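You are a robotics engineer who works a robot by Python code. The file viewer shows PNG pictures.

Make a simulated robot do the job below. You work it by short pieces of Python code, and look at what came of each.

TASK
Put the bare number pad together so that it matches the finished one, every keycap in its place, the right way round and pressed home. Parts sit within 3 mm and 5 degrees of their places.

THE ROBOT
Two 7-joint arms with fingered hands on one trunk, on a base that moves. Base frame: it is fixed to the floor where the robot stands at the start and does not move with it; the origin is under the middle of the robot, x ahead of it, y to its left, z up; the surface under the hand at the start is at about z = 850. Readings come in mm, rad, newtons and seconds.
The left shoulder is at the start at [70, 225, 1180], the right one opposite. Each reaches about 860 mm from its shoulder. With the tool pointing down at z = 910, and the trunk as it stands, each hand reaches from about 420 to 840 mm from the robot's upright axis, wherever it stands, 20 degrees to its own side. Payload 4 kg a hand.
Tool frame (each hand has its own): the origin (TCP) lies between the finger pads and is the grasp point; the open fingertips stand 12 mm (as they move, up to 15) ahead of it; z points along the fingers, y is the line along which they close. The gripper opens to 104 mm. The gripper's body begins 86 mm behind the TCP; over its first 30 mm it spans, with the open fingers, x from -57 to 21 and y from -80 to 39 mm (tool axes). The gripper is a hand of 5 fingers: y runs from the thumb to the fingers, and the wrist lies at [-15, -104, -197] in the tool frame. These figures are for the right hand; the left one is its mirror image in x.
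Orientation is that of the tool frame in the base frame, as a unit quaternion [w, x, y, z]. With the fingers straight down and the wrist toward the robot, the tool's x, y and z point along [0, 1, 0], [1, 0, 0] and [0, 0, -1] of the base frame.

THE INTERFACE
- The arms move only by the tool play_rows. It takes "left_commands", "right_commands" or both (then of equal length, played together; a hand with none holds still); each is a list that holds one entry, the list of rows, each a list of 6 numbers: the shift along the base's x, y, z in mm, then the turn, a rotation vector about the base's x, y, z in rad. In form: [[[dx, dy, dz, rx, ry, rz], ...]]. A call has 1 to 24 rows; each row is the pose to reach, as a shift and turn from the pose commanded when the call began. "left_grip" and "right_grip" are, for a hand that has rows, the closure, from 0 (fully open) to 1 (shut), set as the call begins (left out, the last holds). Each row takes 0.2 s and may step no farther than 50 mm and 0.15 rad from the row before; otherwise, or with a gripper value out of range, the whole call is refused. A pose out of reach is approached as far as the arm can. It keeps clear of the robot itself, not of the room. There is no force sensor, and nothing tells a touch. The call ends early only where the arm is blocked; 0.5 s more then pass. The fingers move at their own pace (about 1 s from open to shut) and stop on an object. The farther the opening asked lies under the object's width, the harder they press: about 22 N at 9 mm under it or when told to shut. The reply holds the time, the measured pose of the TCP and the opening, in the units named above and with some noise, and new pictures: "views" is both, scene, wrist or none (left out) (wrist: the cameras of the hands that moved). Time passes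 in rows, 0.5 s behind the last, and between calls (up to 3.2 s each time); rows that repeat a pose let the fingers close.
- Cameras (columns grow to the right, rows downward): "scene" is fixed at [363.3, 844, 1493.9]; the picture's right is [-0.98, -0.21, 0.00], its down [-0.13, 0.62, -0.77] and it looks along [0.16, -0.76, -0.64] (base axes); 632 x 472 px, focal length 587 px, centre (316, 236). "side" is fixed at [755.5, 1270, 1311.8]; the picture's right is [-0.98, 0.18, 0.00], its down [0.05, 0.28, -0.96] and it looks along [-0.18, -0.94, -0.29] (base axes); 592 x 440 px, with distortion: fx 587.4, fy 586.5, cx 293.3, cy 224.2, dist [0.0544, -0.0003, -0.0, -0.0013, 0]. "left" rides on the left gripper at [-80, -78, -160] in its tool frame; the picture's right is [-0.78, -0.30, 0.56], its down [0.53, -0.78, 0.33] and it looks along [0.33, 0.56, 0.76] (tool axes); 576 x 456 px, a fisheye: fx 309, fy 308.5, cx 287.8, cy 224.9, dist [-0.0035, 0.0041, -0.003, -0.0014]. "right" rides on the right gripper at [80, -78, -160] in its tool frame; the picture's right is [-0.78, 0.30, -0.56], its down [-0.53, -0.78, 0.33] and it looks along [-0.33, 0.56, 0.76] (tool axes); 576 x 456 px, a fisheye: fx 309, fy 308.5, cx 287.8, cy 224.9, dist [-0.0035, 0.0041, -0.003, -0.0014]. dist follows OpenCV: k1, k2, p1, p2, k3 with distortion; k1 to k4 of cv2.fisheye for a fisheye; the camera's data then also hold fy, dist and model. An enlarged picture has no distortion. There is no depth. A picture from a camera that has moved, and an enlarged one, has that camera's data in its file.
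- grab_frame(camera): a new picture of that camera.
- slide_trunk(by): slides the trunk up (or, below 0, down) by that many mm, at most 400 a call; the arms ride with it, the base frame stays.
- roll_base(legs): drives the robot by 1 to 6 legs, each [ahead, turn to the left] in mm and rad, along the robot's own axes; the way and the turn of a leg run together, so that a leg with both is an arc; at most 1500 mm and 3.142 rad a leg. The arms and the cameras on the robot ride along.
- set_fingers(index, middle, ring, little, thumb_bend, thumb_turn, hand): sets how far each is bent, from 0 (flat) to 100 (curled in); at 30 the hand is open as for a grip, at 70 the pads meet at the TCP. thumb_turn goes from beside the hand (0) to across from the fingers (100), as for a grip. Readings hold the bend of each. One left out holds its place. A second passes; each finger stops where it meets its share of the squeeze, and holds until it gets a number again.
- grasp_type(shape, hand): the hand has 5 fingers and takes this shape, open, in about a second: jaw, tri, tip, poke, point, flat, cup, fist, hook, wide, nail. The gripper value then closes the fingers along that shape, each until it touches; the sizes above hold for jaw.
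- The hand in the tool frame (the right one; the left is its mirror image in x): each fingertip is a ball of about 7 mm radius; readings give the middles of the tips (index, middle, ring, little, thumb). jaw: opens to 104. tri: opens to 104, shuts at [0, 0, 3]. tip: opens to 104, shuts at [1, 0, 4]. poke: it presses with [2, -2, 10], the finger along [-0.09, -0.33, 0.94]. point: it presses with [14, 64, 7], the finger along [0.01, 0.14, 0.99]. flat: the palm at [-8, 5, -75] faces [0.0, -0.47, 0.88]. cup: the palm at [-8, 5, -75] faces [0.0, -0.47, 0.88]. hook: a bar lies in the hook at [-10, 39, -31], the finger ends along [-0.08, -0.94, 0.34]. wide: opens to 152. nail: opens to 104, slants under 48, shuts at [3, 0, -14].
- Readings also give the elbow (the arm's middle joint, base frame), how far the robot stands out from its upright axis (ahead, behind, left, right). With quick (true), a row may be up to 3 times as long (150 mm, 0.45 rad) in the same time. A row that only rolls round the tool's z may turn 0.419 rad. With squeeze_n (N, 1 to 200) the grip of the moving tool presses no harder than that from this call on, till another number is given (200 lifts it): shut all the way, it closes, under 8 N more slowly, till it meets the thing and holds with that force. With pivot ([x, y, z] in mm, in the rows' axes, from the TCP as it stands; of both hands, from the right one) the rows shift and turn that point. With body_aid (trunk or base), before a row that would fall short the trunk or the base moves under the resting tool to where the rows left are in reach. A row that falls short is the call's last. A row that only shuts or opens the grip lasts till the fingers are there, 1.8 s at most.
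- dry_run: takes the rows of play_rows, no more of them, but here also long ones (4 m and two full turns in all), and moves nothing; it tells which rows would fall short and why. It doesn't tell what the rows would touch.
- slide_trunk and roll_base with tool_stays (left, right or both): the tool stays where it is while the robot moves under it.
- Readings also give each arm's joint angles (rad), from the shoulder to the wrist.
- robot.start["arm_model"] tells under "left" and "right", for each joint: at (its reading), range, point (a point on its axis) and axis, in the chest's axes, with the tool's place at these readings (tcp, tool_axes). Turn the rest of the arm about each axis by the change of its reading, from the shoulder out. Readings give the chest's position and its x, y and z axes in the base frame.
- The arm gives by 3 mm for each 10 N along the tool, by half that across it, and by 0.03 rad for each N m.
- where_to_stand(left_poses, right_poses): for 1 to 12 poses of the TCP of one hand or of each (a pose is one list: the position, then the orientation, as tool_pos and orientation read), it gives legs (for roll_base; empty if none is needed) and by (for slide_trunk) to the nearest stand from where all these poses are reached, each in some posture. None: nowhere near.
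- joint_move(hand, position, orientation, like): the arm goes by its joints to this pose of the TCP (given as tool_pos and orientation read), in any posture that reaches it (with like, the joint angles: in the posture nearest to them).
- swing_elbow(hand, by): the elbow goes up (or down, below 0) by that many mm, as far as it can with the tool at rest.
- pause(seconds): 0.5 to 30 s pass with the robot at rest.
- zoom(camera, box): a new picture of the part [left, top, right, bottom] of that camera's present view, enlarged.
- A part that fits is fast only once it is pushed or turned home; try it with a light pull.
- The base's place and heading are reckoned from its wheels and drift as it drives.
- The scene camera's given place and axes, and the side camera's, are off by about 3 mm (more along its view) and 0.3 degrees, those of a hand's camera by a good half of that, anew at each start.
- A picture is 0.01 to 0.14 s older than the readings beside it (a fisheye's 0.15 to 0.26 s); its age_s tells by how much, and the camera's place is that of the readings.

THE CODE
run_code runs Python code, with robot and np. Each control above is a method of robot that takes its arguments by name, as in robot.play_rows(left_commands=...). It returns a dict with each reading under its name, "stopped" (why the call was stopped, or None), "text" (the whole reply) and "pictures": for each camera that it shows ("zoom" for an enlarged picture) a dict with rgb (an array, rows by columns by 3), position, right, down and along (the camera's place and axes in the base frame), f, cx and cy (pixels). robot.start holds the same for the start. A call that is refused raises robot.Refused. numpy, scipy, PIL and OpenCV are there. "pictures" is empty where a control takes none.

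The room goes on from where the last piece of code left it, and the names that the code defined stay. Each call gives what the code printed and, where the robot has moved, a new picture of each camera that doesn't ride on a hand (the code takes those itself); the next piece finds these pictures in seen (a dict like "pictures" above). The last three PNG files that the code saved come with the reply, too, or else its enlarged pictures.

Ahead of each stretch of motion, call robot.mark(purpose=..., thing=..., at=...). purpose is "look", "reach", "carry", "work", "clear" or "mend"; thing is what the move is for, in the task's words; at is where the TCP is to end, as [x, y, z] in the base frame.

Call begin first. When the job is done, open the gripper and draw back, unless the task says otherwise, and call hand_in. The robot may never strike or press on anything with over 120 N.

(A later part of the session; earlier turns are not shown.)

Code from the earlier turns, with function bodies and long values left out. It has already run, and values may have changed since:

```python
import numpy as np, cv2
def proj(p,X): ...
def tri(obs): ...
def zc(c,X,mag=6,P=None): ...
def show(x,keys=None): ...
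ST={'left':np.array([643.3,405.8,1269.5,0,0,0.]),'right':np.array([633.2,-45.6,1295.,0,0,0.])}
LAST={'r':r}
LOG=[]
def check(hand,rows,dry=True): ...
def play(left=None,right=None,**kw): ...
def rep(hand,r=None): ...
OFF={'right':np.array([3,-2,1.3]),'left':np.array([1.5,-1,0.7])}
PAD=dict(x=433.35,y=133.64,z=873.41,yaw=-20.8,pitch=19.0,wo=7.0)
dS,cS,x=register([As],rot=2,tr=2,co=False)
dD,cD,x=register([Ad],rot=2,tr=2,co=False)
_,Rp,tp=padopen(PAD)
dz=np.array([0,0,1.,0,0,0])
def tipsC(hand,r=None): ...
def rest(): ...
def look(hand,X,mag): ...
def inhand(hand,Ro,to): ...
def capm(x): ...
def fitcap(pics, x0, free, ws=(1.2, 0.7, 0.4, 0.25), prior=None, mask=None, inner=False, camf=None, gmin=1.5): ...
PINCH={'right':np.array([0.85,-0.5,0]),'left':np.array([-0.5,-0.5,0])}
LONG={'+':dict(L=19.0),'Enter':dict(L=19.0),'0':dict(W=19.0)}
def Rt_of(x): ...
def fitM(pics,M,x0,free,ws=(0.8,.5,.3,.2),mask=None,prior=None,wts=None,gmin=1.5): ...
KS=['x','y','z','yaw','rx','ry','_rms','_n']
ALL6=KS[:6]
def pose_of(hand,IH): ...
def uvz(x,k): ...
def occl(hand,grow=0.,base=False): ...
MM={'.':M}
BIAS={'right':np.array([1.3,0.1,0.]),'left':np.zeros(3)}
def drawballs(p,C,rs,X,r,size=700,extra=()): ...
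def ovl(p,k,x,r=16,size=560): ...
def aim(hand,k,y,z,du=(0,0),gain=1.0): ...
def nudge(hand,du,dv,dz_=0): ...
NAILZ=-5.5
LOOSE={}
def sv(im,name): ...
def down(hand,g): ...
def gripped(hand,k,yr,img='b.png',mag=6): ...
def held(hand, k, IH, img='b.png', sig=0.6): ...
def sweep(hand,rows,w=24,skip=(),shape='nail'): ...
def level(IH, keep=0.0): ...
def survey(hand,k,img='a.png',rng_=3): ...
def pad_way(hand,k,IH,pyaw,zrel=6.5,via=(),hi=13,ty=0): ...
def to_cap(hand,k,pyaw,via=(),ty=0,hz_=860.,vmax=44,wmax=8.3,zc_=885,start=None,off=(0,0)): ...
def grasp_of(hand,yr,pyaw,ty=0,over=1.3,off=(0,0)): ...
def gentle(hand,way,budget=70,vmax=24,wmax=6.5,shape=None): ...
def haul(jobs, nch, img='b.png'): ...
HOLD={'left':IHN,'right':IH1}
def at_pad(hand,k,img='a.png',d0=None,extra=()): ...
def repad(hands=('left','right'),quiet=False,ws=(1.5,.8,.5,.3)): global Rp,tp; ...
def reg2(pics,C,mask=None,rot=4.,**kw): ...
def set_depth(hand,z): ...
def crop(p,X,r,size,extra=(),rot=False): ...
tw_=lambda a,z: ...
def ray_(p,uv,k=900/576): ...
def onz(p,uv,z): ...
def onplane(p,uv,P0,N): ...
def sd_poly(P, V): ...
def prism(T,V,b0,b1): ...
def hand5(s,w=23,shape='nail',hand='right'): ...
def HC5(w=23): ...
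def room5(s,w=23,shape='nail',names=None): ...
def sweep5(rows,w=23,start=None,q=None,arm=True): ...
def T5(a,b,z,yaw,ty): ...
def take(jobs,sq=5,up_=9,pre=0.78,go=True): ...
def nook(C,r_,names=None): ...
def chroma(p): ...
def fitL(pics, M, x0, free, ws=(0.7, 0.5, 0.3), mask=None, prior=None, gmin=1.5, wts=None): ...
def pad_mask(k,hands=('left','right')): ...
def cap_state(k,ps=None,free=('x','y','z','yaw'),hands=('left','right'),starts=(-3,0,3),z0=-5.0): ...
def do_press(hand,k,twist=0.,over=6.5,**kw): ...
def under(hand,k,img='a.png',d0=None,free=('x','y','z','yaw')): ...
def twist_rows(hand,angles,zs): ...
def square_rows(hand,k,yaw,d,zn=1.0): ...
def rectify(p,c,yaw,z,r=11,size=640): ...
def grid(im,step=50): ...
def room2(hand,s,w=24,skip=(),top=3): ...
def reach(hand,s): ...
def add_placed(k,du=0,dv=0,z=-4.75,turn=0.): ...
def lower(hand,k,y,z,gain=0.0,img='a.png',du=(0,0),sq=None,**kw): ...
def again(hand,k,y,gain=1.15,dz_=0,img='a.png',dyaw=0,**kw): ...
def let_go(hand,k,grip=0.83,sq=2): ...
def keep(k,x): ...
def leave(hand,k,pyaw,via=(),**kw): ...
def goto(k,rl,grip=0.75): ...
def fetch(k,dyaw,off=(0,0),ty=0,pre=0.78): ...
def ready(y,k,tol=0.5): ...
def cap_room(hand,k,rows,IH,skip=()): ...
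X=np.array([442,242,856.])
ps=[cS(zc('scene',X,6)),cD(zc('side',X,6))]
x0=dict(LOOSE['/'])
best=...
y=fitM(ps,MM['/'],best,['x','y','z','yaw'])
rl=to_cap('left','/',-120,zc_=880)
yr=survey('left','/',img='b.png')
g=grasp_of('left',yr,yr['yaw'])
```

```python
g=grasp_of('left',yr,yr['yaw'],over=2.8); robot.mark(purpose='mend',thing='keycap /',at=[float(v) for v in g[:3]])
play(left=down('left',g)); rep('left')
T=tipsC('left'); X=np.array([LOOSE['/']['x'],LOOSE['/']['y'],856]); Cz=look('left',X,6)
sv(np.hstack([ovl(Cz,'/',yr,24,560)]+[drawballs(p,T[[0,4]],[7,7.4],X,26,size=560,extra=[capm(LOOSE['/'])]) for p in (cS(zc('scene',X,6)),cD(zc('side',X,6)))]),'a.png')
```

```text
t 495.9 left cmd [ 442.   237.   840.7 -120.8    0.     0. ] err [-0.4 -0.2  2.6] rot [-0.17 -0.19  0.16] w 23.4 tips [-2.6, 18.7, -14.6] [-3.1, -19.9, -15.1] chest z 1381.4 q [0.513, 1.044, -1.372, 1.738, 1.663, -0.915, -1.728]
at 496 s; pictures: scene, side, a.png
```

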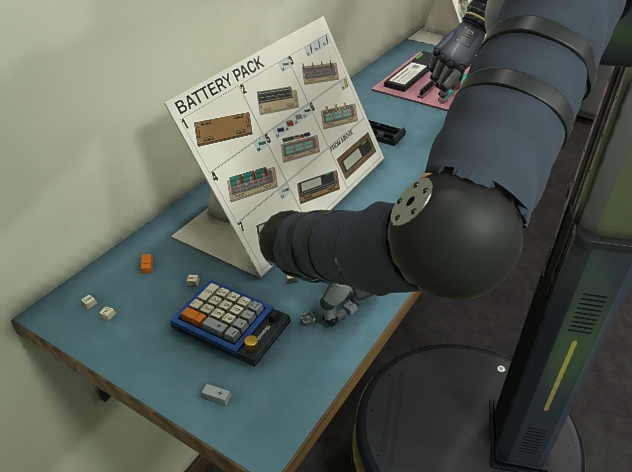

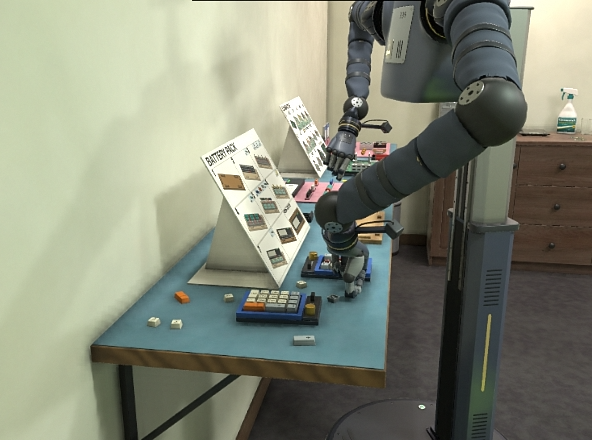

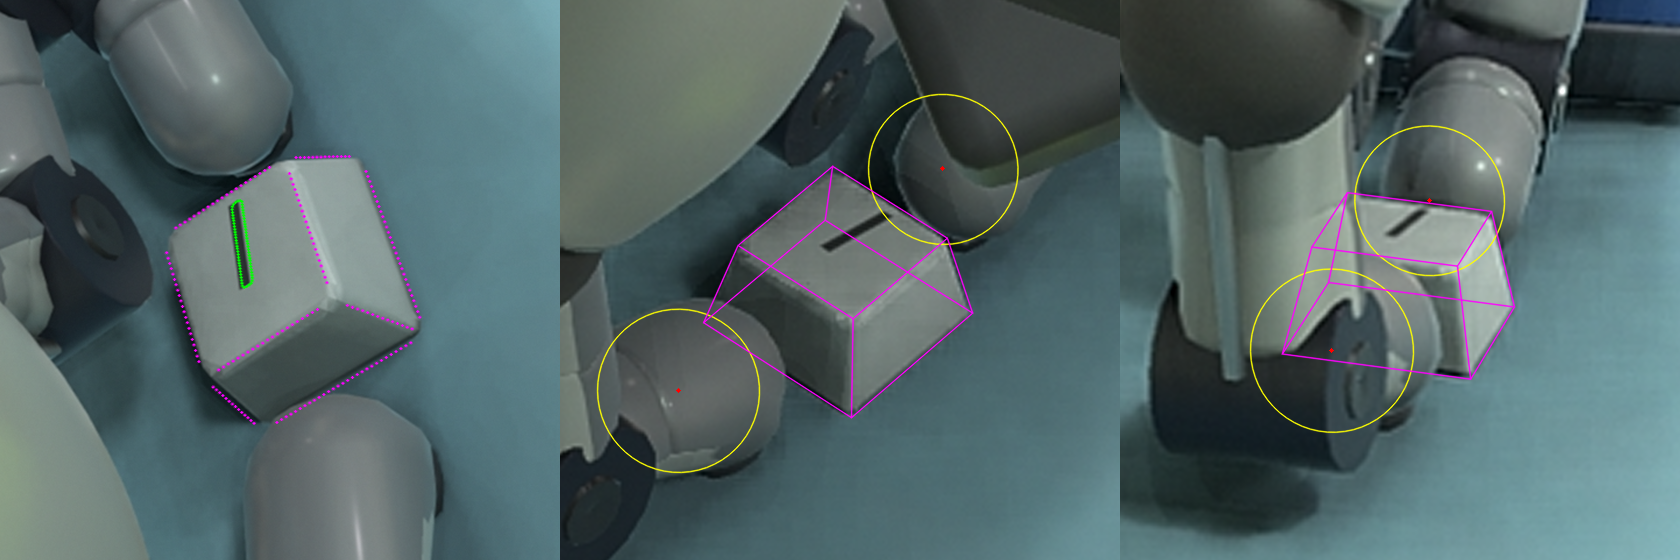

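```python
play(left=[g,g,g],left_grip=1.0,squeeze_n=5); rep('left')
y1,IH=gripped('left','/',dict(yr,z=yr['z']-0.2),img=None)
T=tipsC('left'); Cz=look('left',X,6)
sv(np.hstack([ovl(Cz,'/',y1,24,560)]+[drawballs(p,T[[0,4]],[7,7.4],X,26,size=560,extra=[capm(LOOSE['/'])]) for p in (cS(zc('scene',X,6)),cD(zc('side',X,6)))]),'a.png')
```

```text
t 497.0 left cmd [ 442.   237.   840.7 -120.8    0.     0. ] err [-0.5 -0.4  2.4] rot [-0.25 -0.05  0.16] w 14.1 tips [-3.5, 13.7, -14.3] [-2.6, -14.9, -15.5] chest z 1381.4 q [0.513, 1.042, -1.372, 1.738, 1.663, -0.915, -1.728]
gripped 40 {'x': 442.42, 'y': 243.48, 'z': 850.77, 'yaw': -121.06, 'rx': -0.09, 'ry': 0.23, '_rms': 0.01, '_n': [148]} [-2.46 -2.91 -8.1 ]
at 497 s; pictures: scene, side, a.png
```

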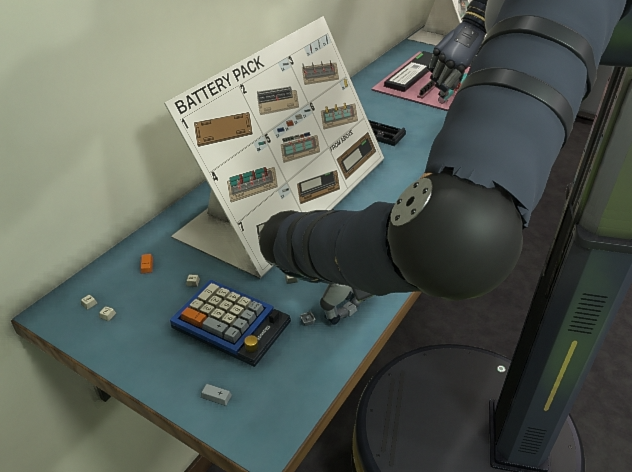

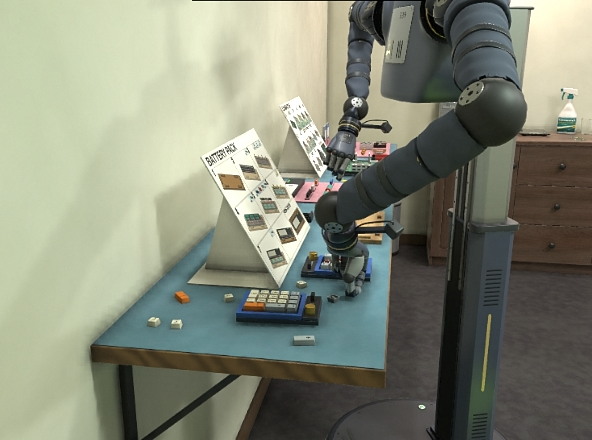

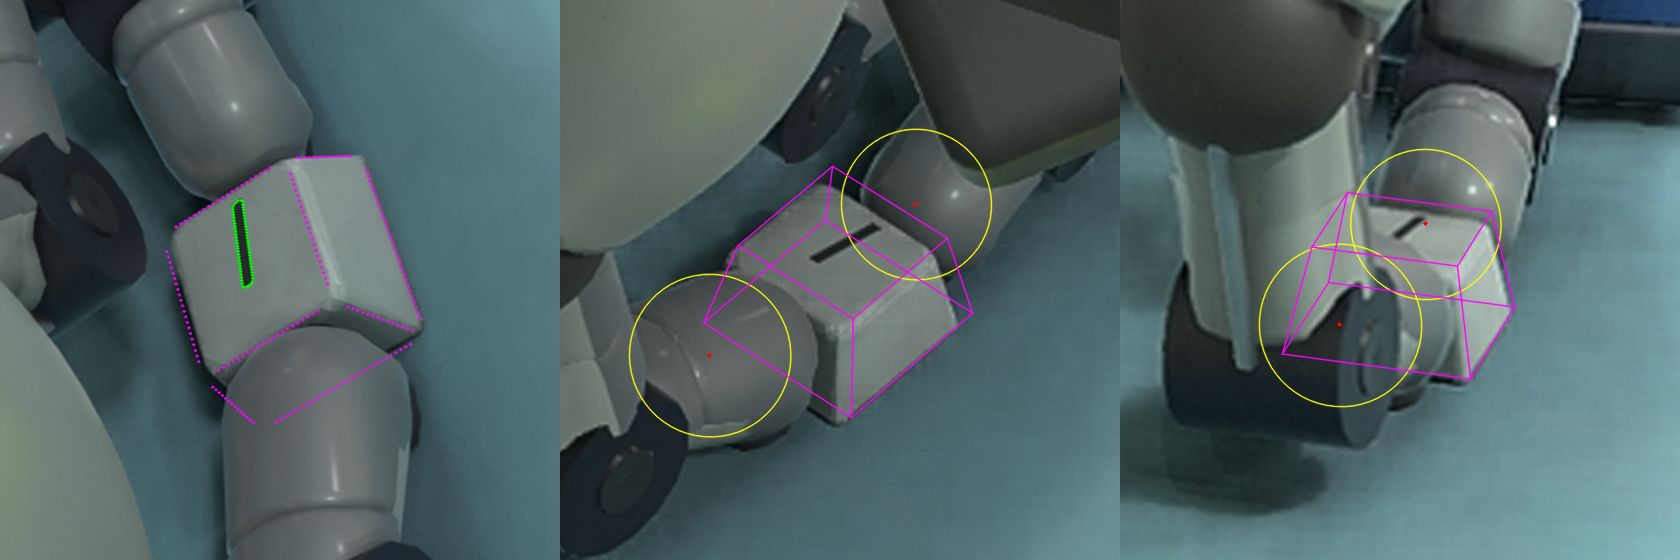

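```python
robot.mark(purpose='carry',thing='keycap /',at=[float(v) for v in (g+11*dz)[:3]])
play(left=[g+4.5*dz,g+11*dz]); rep('left')
y1b,IH=None,None
IH=(inhand('left',*Rt_of(y1))[0],np.array([-2.9,-1.6,-5.8])); sc,J=held('left','/',IH,img=None); y_=pose_of('left',J); Xh=np.array([y_['x'],y_['y'],y_['z']+6]); T=tipsC('left')
sv(np.hstack([ovl(look('left',Xh,6),'/',y_,24,560)]+[drawballs(p,[],[],Xh,26,size=560) for p in (cS(zc('scene',Xh,6)),cD(zc('side',Xh,6)))]),'a.png')
```

```text
t 497.8 left cmd [ 442.   237.   851.7 -120.8    0.     0. ] err [-0.9 -1.5  1.8] rot [-0.17 -0.19  0.16] w 11.9 tips [-4.1, 12.8, -13.6] [-2.6, -14.9, -15.5] chest z 1381.3 q [0.522, 1.063, -1.367, 1.773, 1.66, -0.925, -1.705]
held 40 {'x': 441.71, 'y': 241.76, 'z': 858.37, 'yaw': -122.46, 'rx': -0.02, 'ry': -5.26, '_rms': 0.03, '_n': [137]} [-2.19 -1.07 -4.7 ] w 11.9
at 498 s; pictures: scene, side, a.png
```

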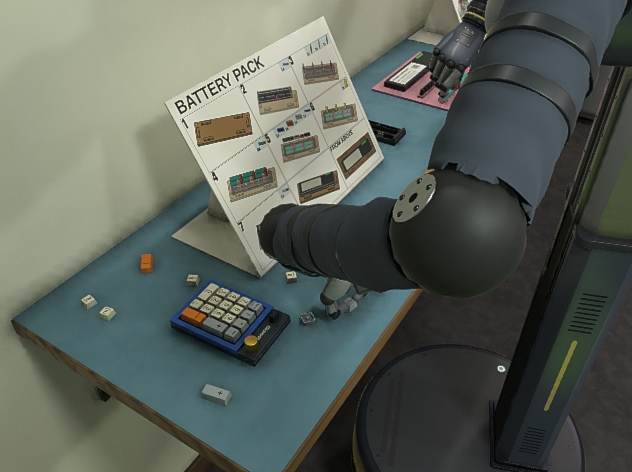

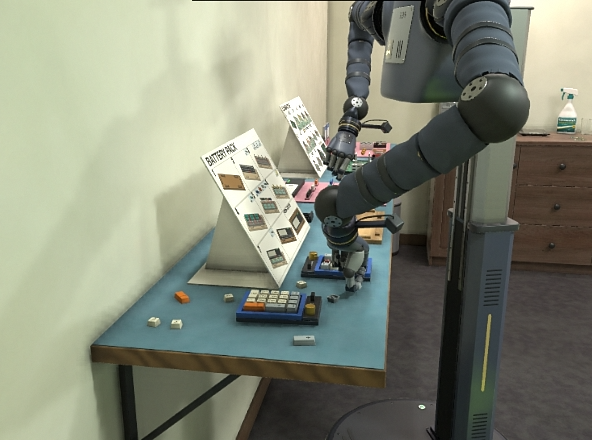

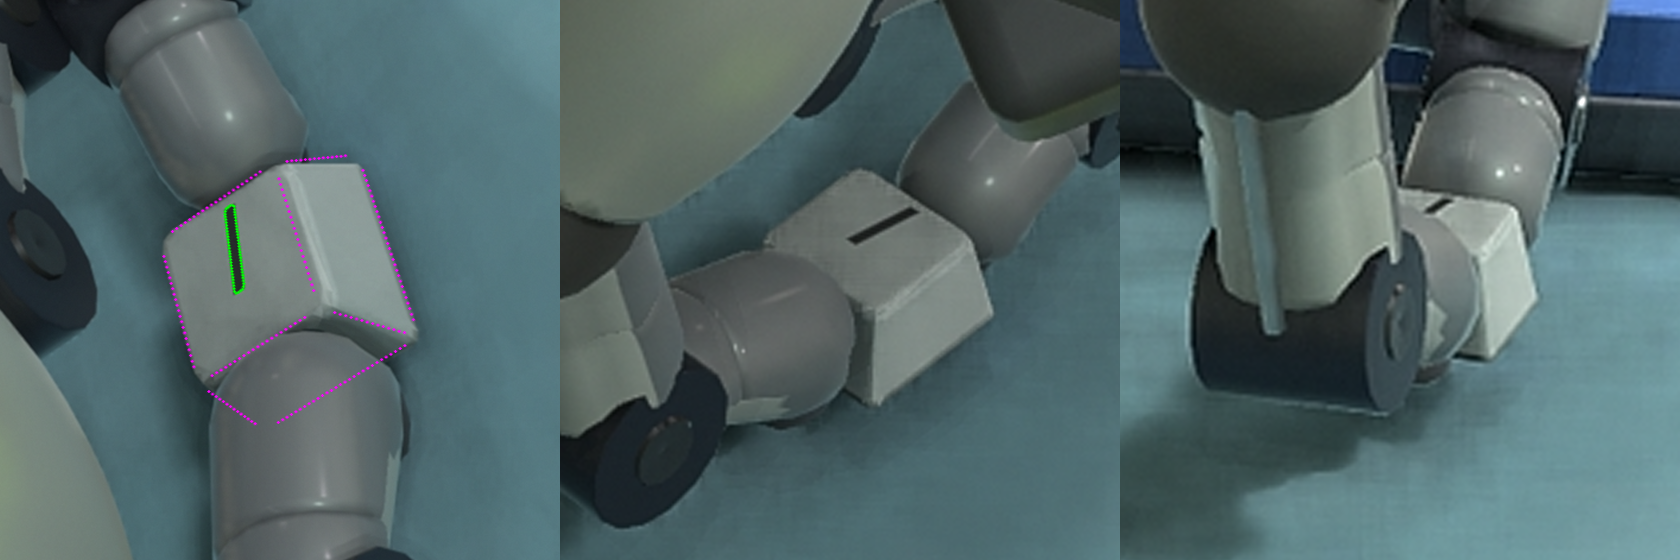

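```python
sc,J2=held('left','/',J,img=None); y_=pose_of('left',J2); ps=[look('left',Xh,6),cS(zc('scene',Xh,6)),cD(zc('side',Xh,6))]
yf=fitM(ps[1:],MM['/'],dict(y_,x=y_['x']-2.4,y=y_['y']-1.9,z=y_['z']+1,rx=0,ry=0),ALL6,ws=(2,1.2,.7,.4,.25),mask=occl('left')); print(show(yf,KS))
sv(np.hstack([ovl(ps[0],'/',y_,24,560)]+[ovl(p,'/',yf,24,560) for p in ps[1:]]),'a.png')
```

```text
held 40 {'x': 441.71, 'y': 241.75, 'z': 858.35, 'yaw': -122.45, 'rx': -0.02, 'ry': -5.26, '_rms': 0.03, '_n': [137]} [-2.18 -1.06 -4.69] w 11.9
{'x': 439.79, 'y': 242.66, 'z': 862.58, 'yaw': -118.84, 'rx': -6.79, 'ry': 11.33, '_rms': 0.05, '_n': [57, 42]}
at 498 s; pictures: a.png
```

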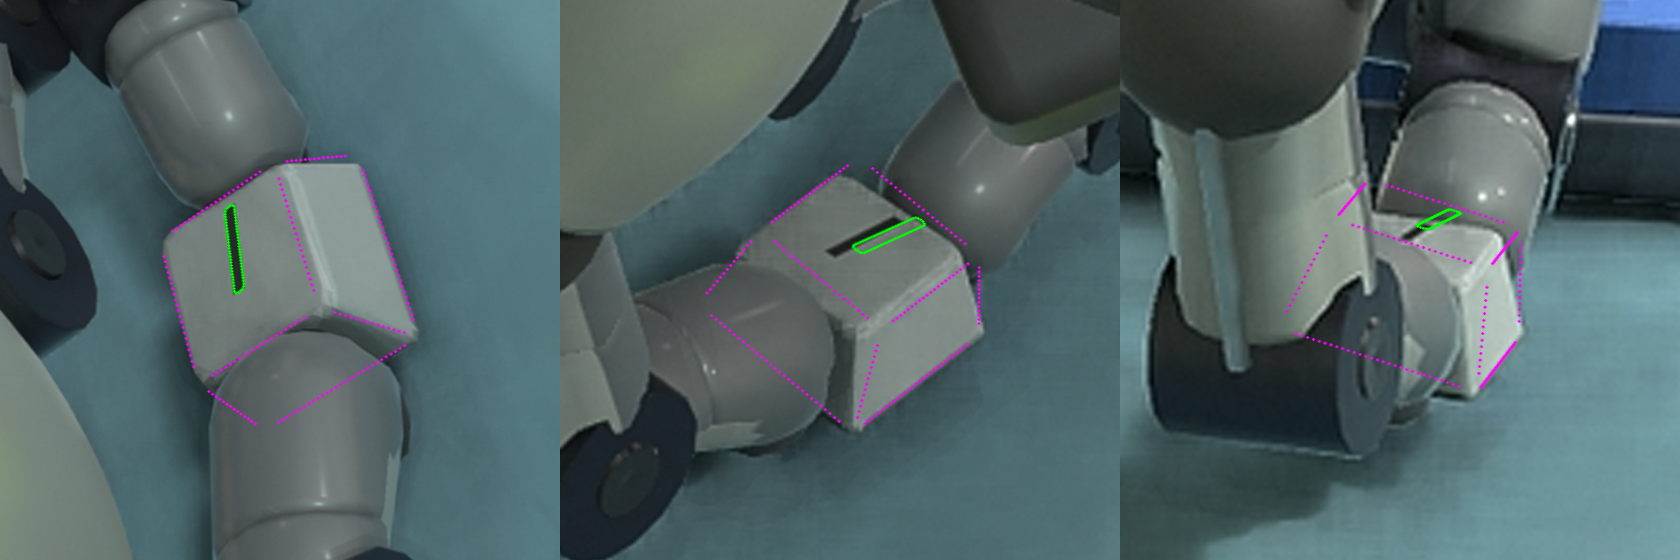

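```python
HOLD['left']=level(J2); set_depth('left',-5.7); print(HOLD['left'][1])
w=pad_way('left','/',HOLD['left'],-20,via=[[454,199,879,-97]],zrel=9,hi=16); r,n_=gentle('left',w,budget=52)
print(check('left',r)); sw_=sweep('left',r,w=14,skip=('/',)); cr_=cap_room('left','/',r,HOLD['left']); print(sw_,cr_); assert sw_[0][0]>3 and cr_[0][0]>2.5
robot.mark(purpose='carry',thing='keycap /',at=[float(v) for v in r[-1][:3]])
haul({'left':('/',HOLD['left'],r)},n_); repad(); yb=at_pad('left','/',d0=np.r_[BIAS['left'],0,0,0]); print('turn',round(yb['yaw']-PAD['yaw'],1))
g,J=aim('left','/',yb,0.9,gain=0); print((g-ST['left']).round(2),room2('left',g,w=19,skip=('/',),top=5))
```

```text
[-2.7362037  -1.60946668 -5.7       ]
gentle: rows 40 in 2 calls; bias [-71.  21.  48.]
rows 40 sign 46 wall 279 wrist 339..431 | every row is in reach
[(6.4, 'seated 5', 39), (7.1, 'seated 4', 39), (7.3, 'seated 7', 39), (8.4, 'pad dongle', 39)] [(3.6, 'seated Num', 39), (5.8, 'seated 7', 39), (8.6, 'pad keys', 39), (8.8, 'seated 4', 22)]
held 40 {'x': 459.27, 'y': 181.12, 'z': 886.48, 'yaw': -77.8, 'rx': -0.01, 'ry': -5.54, '_rms': 0.04, '_n': [141]} [-2.32 -1.08 -4.77] w 11.8
held 36 {'x': 474.04, 'y': 129.89, 'z': 881.92, 'yaw': -17.61, 'rx': -2.06, 'ry': -5.09, '_rms': 0.03, '_n': [148]} [-2.96 -2.77 -5.61] w 12.0
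pad moved [ 0.11  0.04 -0.04] {'s': 95, 'f': 643, 'l': 723} 0.07
reg [-1.3  -1.61  0.81 -5.37  2.51 -2.88] {'s': 212, 'f': 447, 'l': 1048} 0.099
hand   37 40 {'yaw': -19.68, 'rx': 0.48, 'ry': -1.57, '_rms': 0.04, '_n': [150]} [0.49 0.26 9.41]
stereo [(24, 0.5, -0.1), (11, 0.6, -0.1)] [0.27 0.4  9.  ]
in hand [-2.12 -2.08 -5.31]
turn 0.5
[-0.26  0.35 -8.1  -0.47  0.   -0.  ] [(-1.7, 'seated 5'), (-0.8, 'seated 4'), (0.3, 'pad keys'), (0.4, 'seated 7'), (1.7, 'pad dongle')]
at 507 s; pictures: scene, side, b.png, a.png
```

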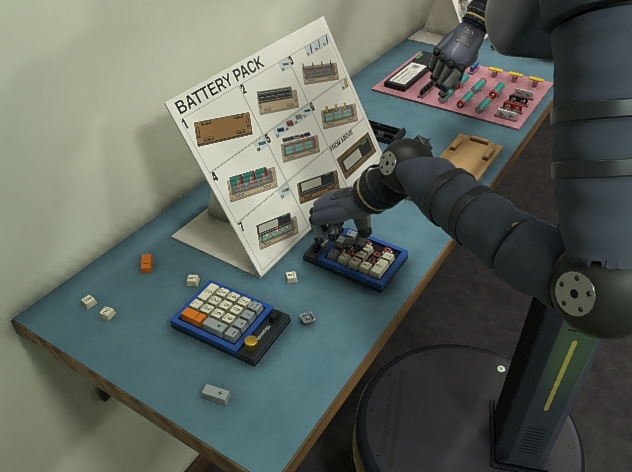

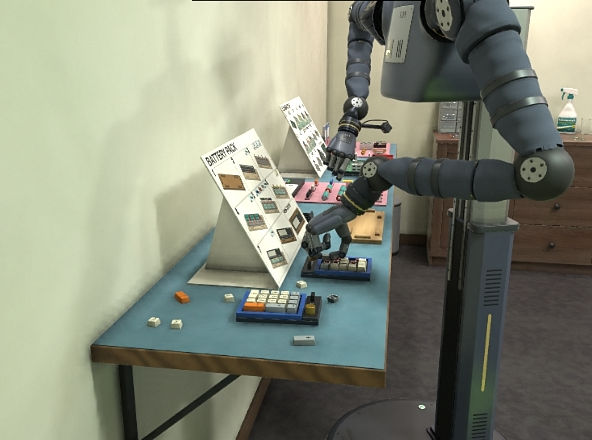

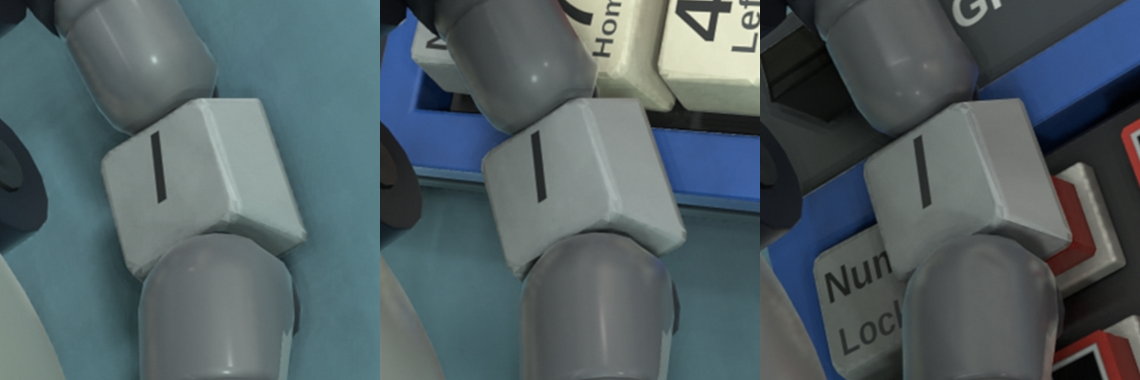

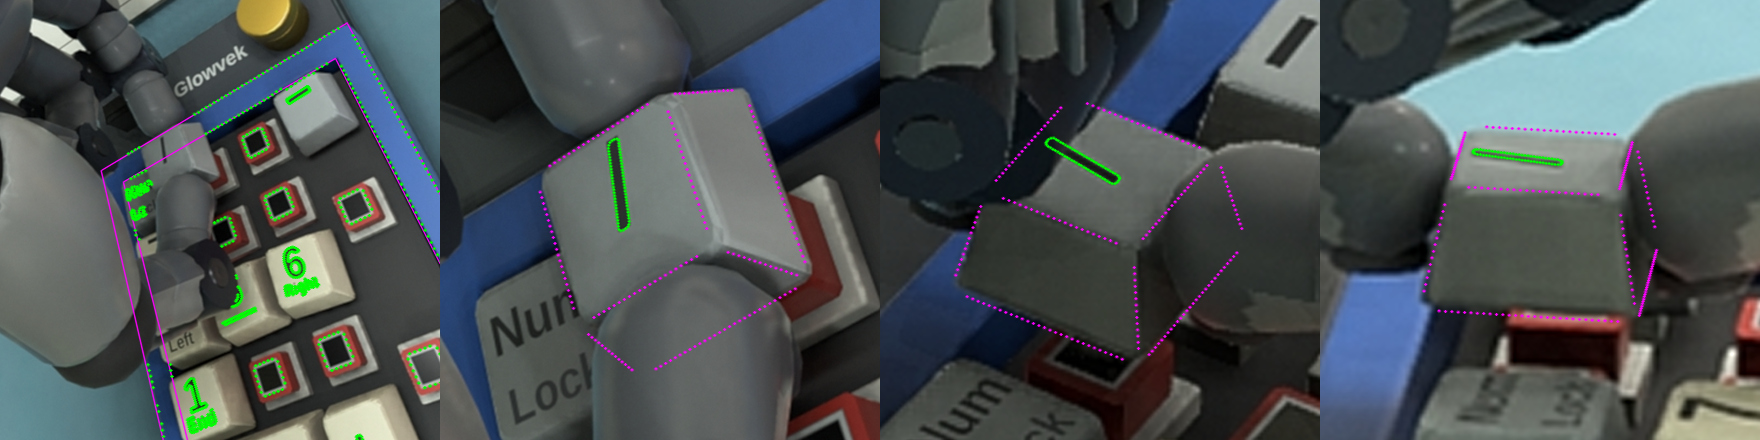

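```python
robot.mark(purpose='carry',thing='keycap /',at=[float(v) for v in aim('left','/',yb,3.2,gain=0)[0][:3]])
yb=lower('left','/',yb,3.2,sq=2); print(ready(yb,'/'))
```

```text
move [-0.26  0.35 -5.8  -0.47  0.   -0.  ]
t 508.5 left cmd [476.3 129.5 868.5 -18.9  -0.    0. ] err [-1.2 -1.9  2. ] rot [ 0.   -0.    0.21] w 13.6 tips [-2.7, 13.1, -14.0] [-3.0, -16.1, -15.0] chest z 1382.4 q [-0.269, 0.632, -0.73, 2.115, -0.148, -0.948, 0.696]
reg [-1.68 -1.23  0.86 -5.33  3.07 -3.89] {'s': 209, 'f': 415, 'l': 1039} 0.09
hand   40 38 {'yaw': -20.42, 'rx': 0.76, 'ry': -4.55, '_rms': 0.06, '_n': [147]} [-0.29  0.02  3.27]
stereo [(20, -0.6, -0.1), (13, -0.5, -0.0)] [-0.03 -0.24  3.66]
in hand [-2.26 -1.86 -5.75]
turn -0.3
True
at 508 s; pictures: scene, side, a.png
```

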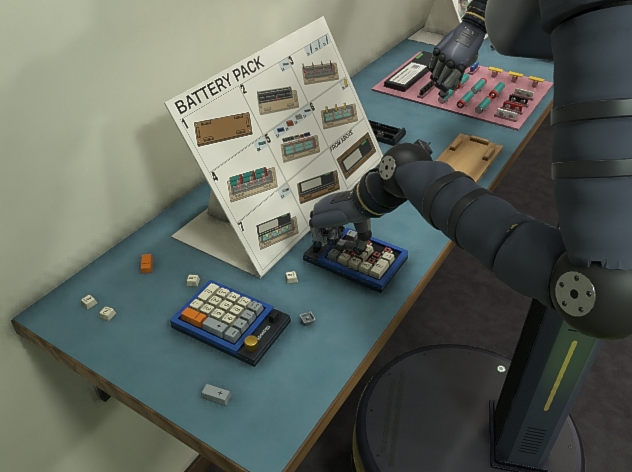

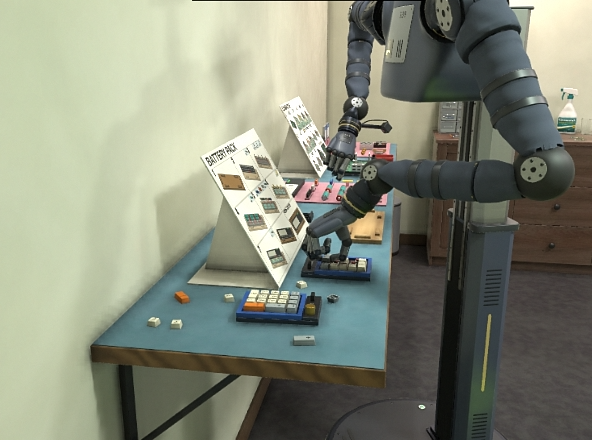

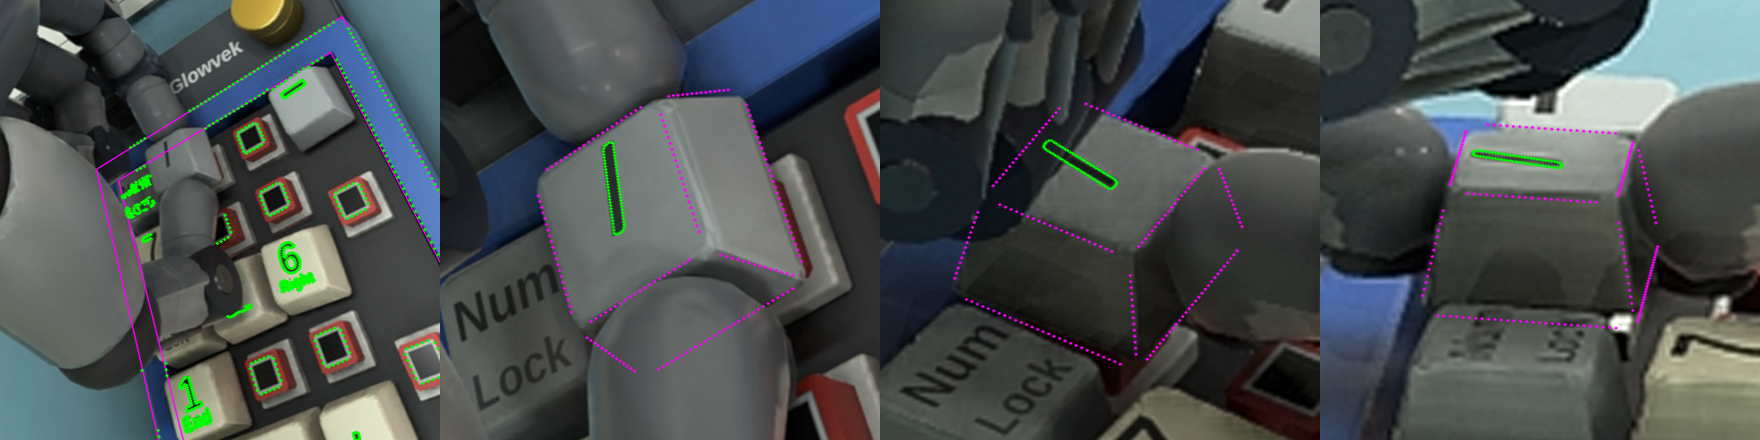

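```python
def views_pad(hand,k,y):
    X=np.array([y['x'],y['y'],y['z']+5]); mk=occl(hand); Ch=look(hand,X,6 if k not in LONG else 5.5); Ph=look(hand,(X+tp)/2-[0,0,4],2.2); Pm=look(hand,X-[0,0,6],3.6)
    d,cR,cnt,rms,obs=reg2([Ph,Pm],X,mask=mk,d0=LAST['d'],rot=10); return [cR(Ch),cS(zc('scene',X,6)),cD(zc('side',X,6))]
ps=views_pad('left','/',yb); M=MM['/']; mk=occl('left')
top=Rt_of(yb)[1]+Rt_of(yb)[0]@[0,0,10]; yl=dict(yb,rx=0,ry=0,x=top[0],y=top[1],z=top[2]-10)
yl=fitM(ps,M,yl,['x','y','z','yaw'],mask=mk,ws=(.5,.35,.2)); yt=fitM(ps,M,yl,ALL6,mask=mk,ws=(.5,.35,.2))
for y in (yl,yt): print(show(y,KS[3:]),uvz(y,'/'))
sv(np.vstack([np.hstack([ovl(p,'/',y,15,600) for p in ps]) for y in (yl,yt)]),'a.png')
```

```text
{'yaw': -19.55, 'rx': 0.0, 'ry': 0.0, '_rms': 0.05, '_n': [145, 28, 42]} [-1.09 -0.2   3.44]
{'yaw': -20.41, 'rx': 0.72, 'ry': -5.39, '_rms': 0.06, '_n': [146, 29, 46]} [-0.19 -0.01  3.34]
at 508 s; pictures: a.png
```

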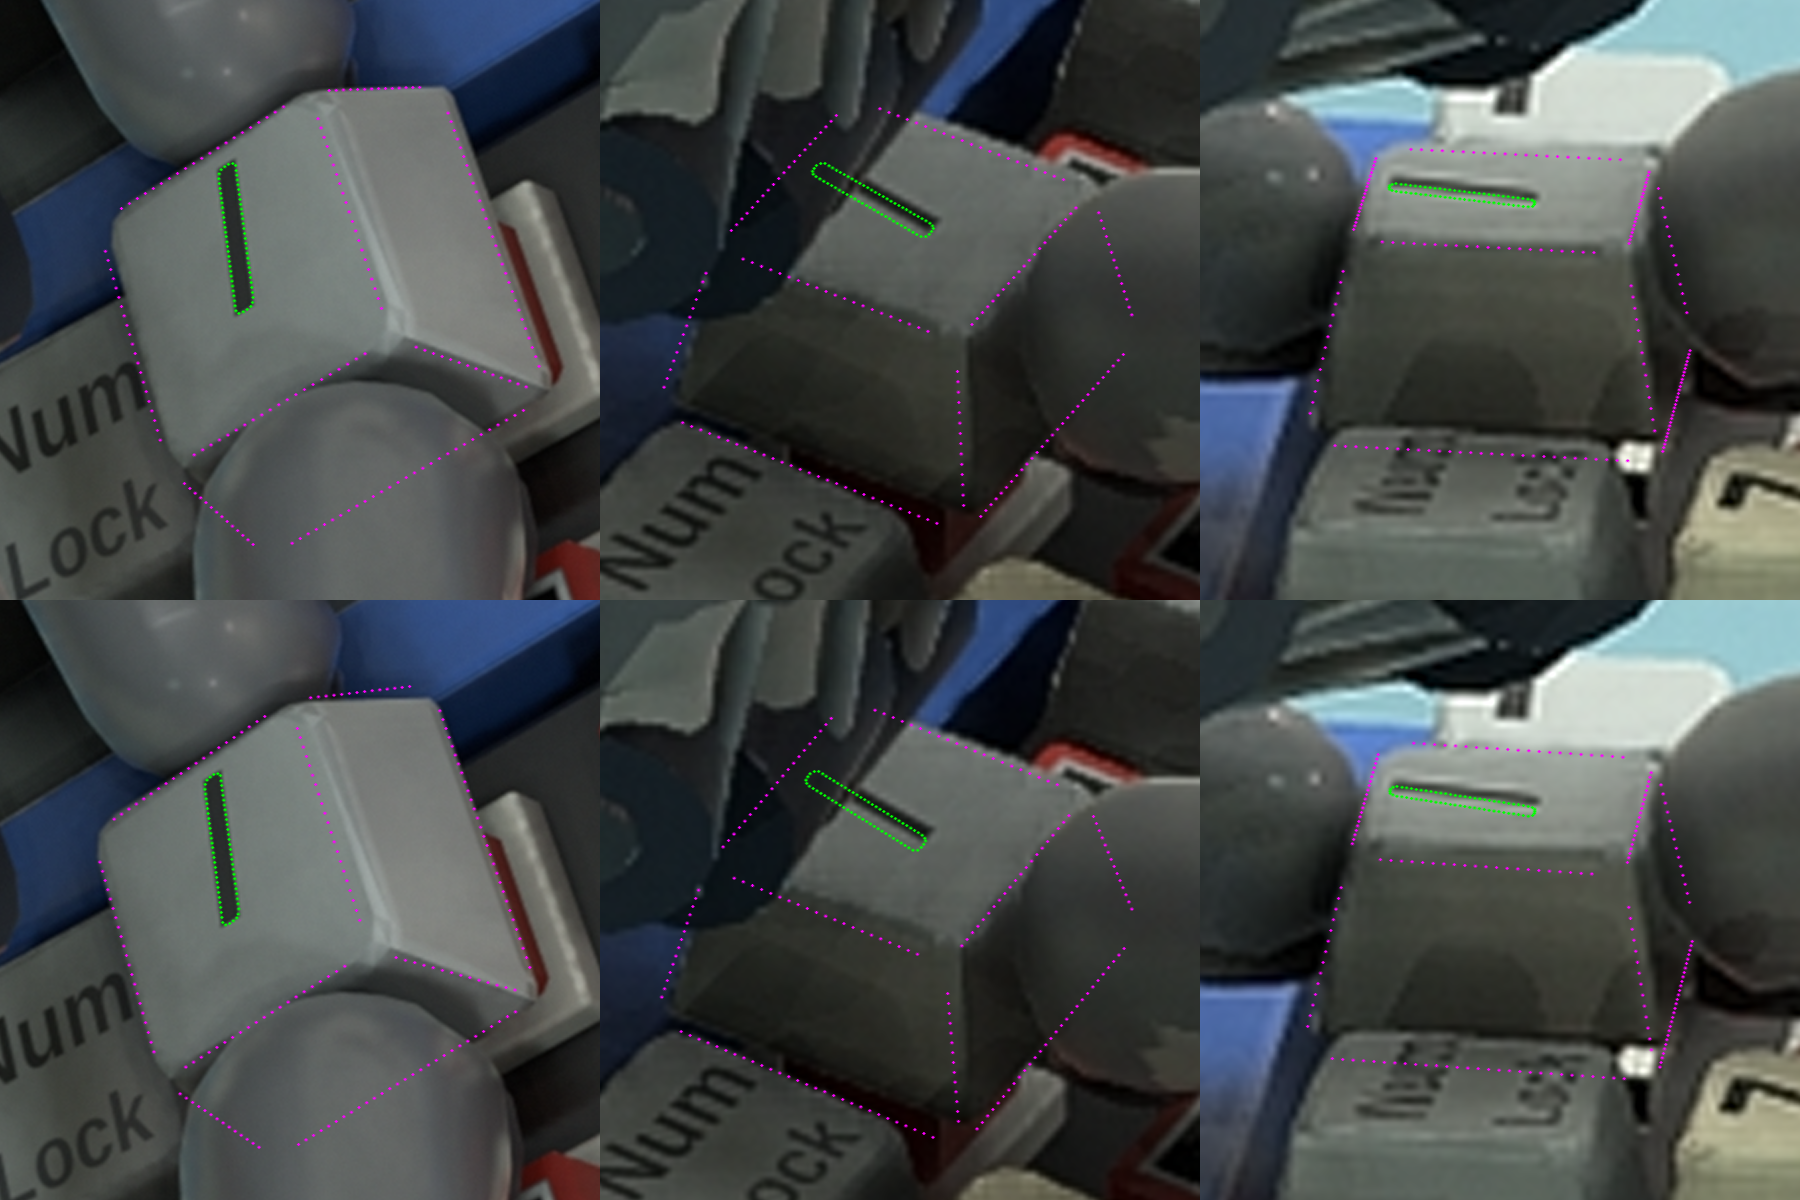

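```python
yo=dict(yl,z=yl['z']+0.4,x=yl['x']-0.3,y=yl['y']-0.5)
Mo={kk:(v[M['K']!='l'] if isinstance(v,np.ndarray) and len(v)==len(M['K']) else v) for kk,v in M.items()}
for fr_ in (['x','y','yaw'],['x','y','yaw','rx','ry']):
    y=fitM(ps[:1],Mo,yo,fr_,mask=mk,ws=(.5,.35,.2)); print(show(y,KS[3:]),uvz(y,'/'))
y=fitM(ps[:1],Mo,yo,['x','y','yaw'],mask=mk,ws=(.5,.35,.2))
sv(np.hstack([ovl(p,'/',y,15,600) for p in ps]),'a.png')
```

```text
{'yaw': -20.07, 'rx': 0.0, 'ry': 0.0, '_rms': 0.05, '_n': [88]} [-0.39 -0.47  3.84]
{'yaw': -19.08, 'rx': -2.11, 'ry': -0.02, '_rms': 0.04, '_n': [88]} [-0.39 -0.71  3.84]
at 508 s; pictures: a.png
```

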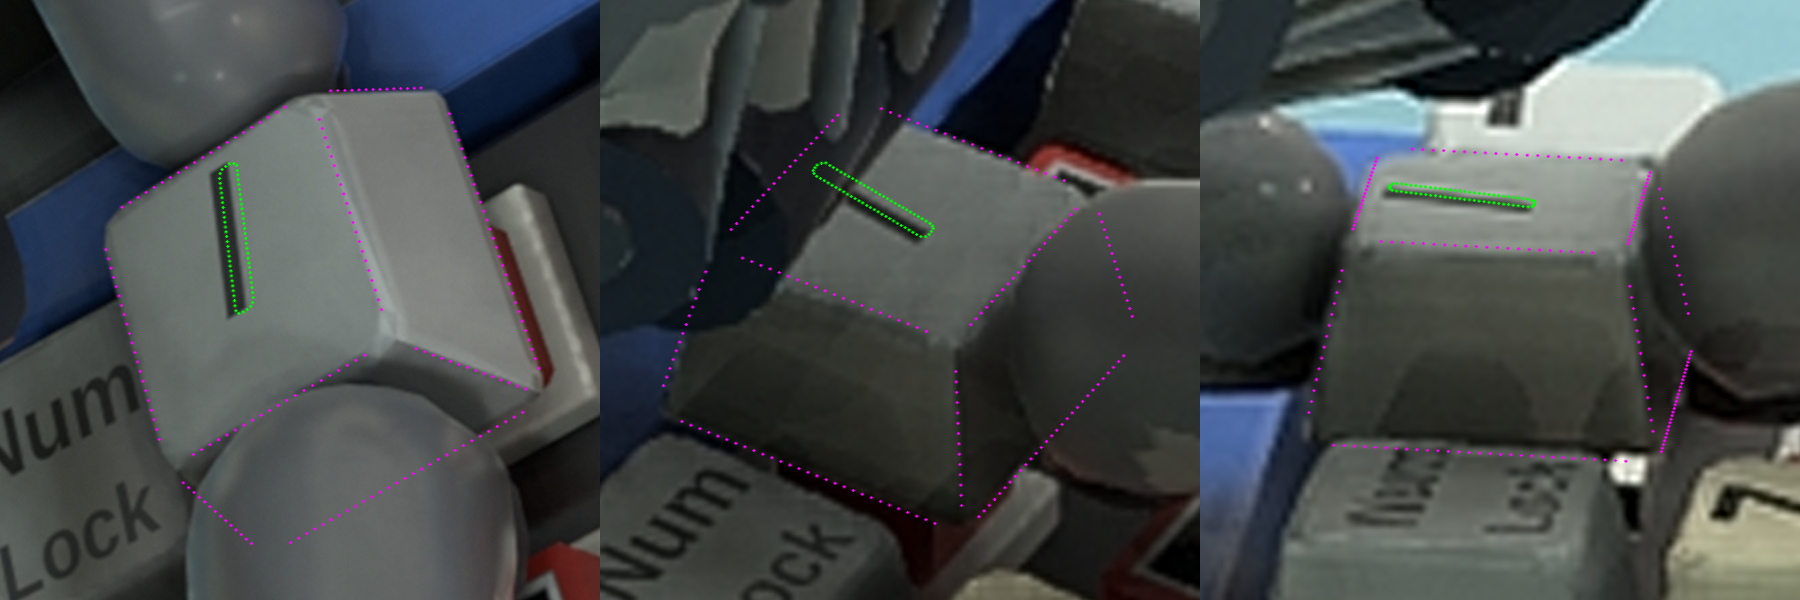

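```python
y=fitM(ps[:1],Mo,dict(y,z=y['z']-0.2),['x','y','yaw'],mask=mk,ws=(.5,.35,.2)); print(uvz(y,'/'))
yl2=fitM(ps[:1],{kk:(v[M['K']=='l'] if len(v)==len(M['K']) else v) for kk,v in M.items()},y,['x','y'],mask=mk,ws=(.5,.35,.2)); sh=Rt_of(y)[0].T@(Rt_of(yl2)[1]-Rt_of(y)[1]); print('legend shift',sh.round(2))
MM['/']['P'][M['K']=='l']+=sh
robot.mark(purpose='carry',thing='keycap /',at=[float(v) for v in nudge('left',0.5,0.35)[:3]])
yb=again('left','/',y,gain=1.15); print(ready(yb,'/'))
```

```text
[-0.5  -0.36  3.64]
legend shift [-0.51  0.11  0.  ]
t 509.5 left cmd [476.5 128.8 868.5 -18.9  -0.    0. ] err [ 0.2 -2.5  0.9] rot [ 0.   -0.    0.21] w 13.6 tips [-2.7, 13.1, -14.0] [-3.0, -16.1, -15.0] chest z 1382.4 q [-0.267, 0.628, -0.731, 2.114, -0.15, -0.949, 0.696]
reg [-1.65 -1.72  0.83 -5.01  2.86 -3.94] {'s': 205, 'f': 417, 'l': 1051} 0.095
hand   39 40 {'yaw': -20.77, 'rx': 0.52, 'ry': -0.89, '_rms': 0.05, '_n': [156]} [0.7  0.25 3.68]
stereo [(21, 0.0, -0.0), (10, 0.1, 0.1)] [0.7  0.25 3.68]
in hand [-2.   -2.03 -5.75]
turn -0.6
False
at 510 s; pictures: scene, side, a.png
```

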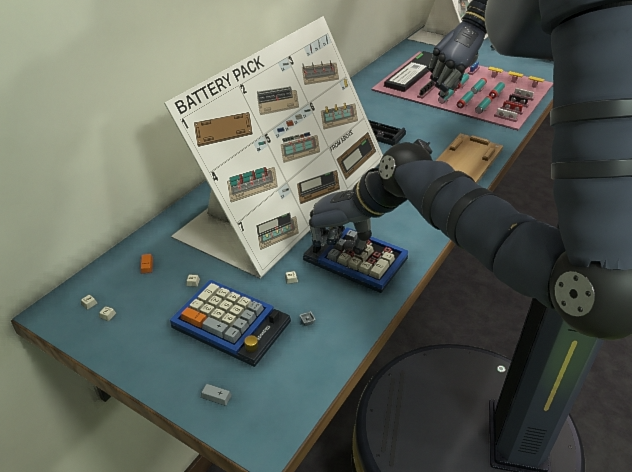

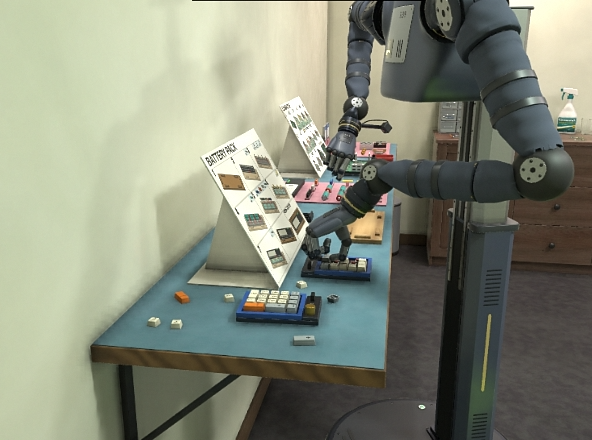

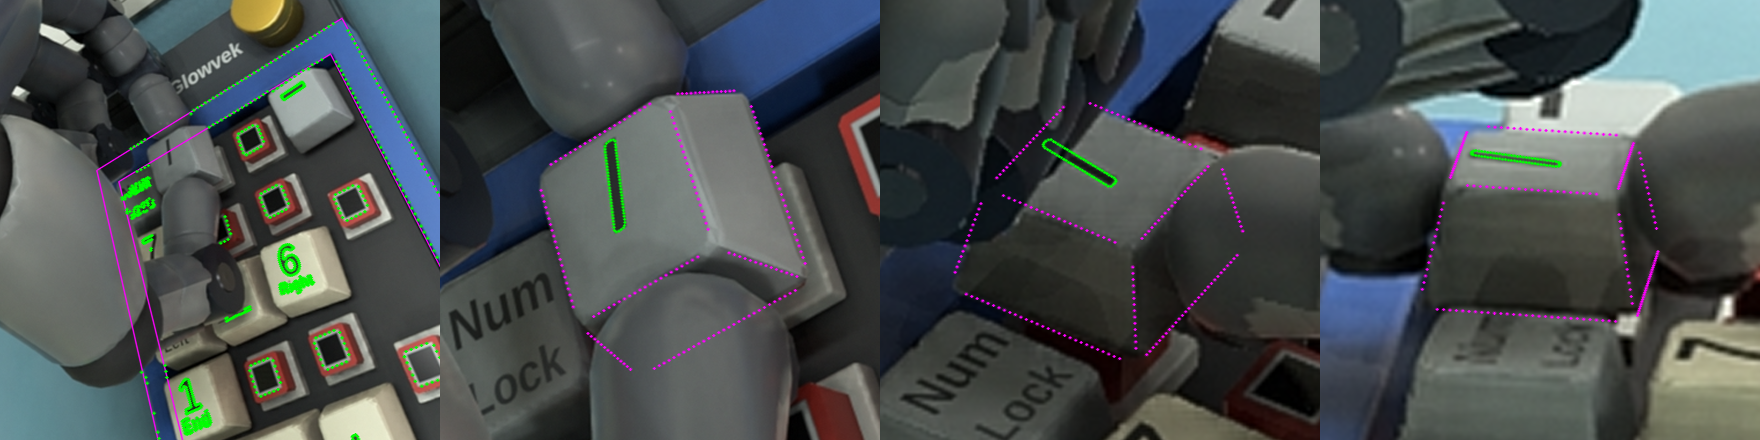

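```python
yb=again('left','/',yb,gain=0.8,dyaw=1.0); print(ready(yb,'/'))
if ready(yb,'/'): b_=let_go('left','/')
```

```text
t 510.6 left cmd [476.5 129.5 868.5 -17.9  -0.    0. ] err [ 0.3 -1.9  0.9] rot [ 0.07 -0.09 -0.06] w 13.6 tips [-2.7, 13.1, -14.0] [-3.0, -16.1, -15.0] chest z 1382.4 q [-0.272, 0.623, -0.726, 2.114, -0.159, -0.955, 0.705]
reg [-1.38 -1.42  0.78 -4.98  2.77 -7.  ] {'s': 205, 'f': 420, 'l': 1058} 0.093
hand   40 40 {'yaw': -19.47, 'rx': 0.22, 'ry': -0.21, '_rms': 0.03, '_n': [155]} [-0.31  0.18  3.63]
stereo [(20, 0.0, -0.1), (10, 0.1, -0.0)] [-0.31  0.13  3.6 ]
in hand [-1.92 -2.03 -5.75]
turn 0.7
True
t 511.8 left cmd [476.5 129.5 868.5 -17.9  -0.    0. ] err [ 0.3 -1.8  0.9] rot [ 0.07 -0.09 -0.06] w 17.4 tips [-3.7, 16.2, -13.9] [-3.2, -17.4, -14.9] chest z 1382.4 q [-0.272, 0.623, -0.726, 2.114, -0.159, -0.955, 0.705]
reg [-1.5  -1.36  0.74 -4.36  3.32 -6.85] {'s': 207, 'f': 466, 'l': 1065} 0.096
legend [40. 32. 15.] [ 0.25 -0.25 -5.2 ]
/ turn -0.7 [np.float64(-0.7), np.float64(-0.7), np.float64(-0.7), np.float64(-0.7), np.float64(-0.7)] uvz [ 0.27 -0.24 -5.23] tilt -1.0 0.4 [142, 4, 61] 0.06
at 512 s; pictures: scene, side, a.png
```

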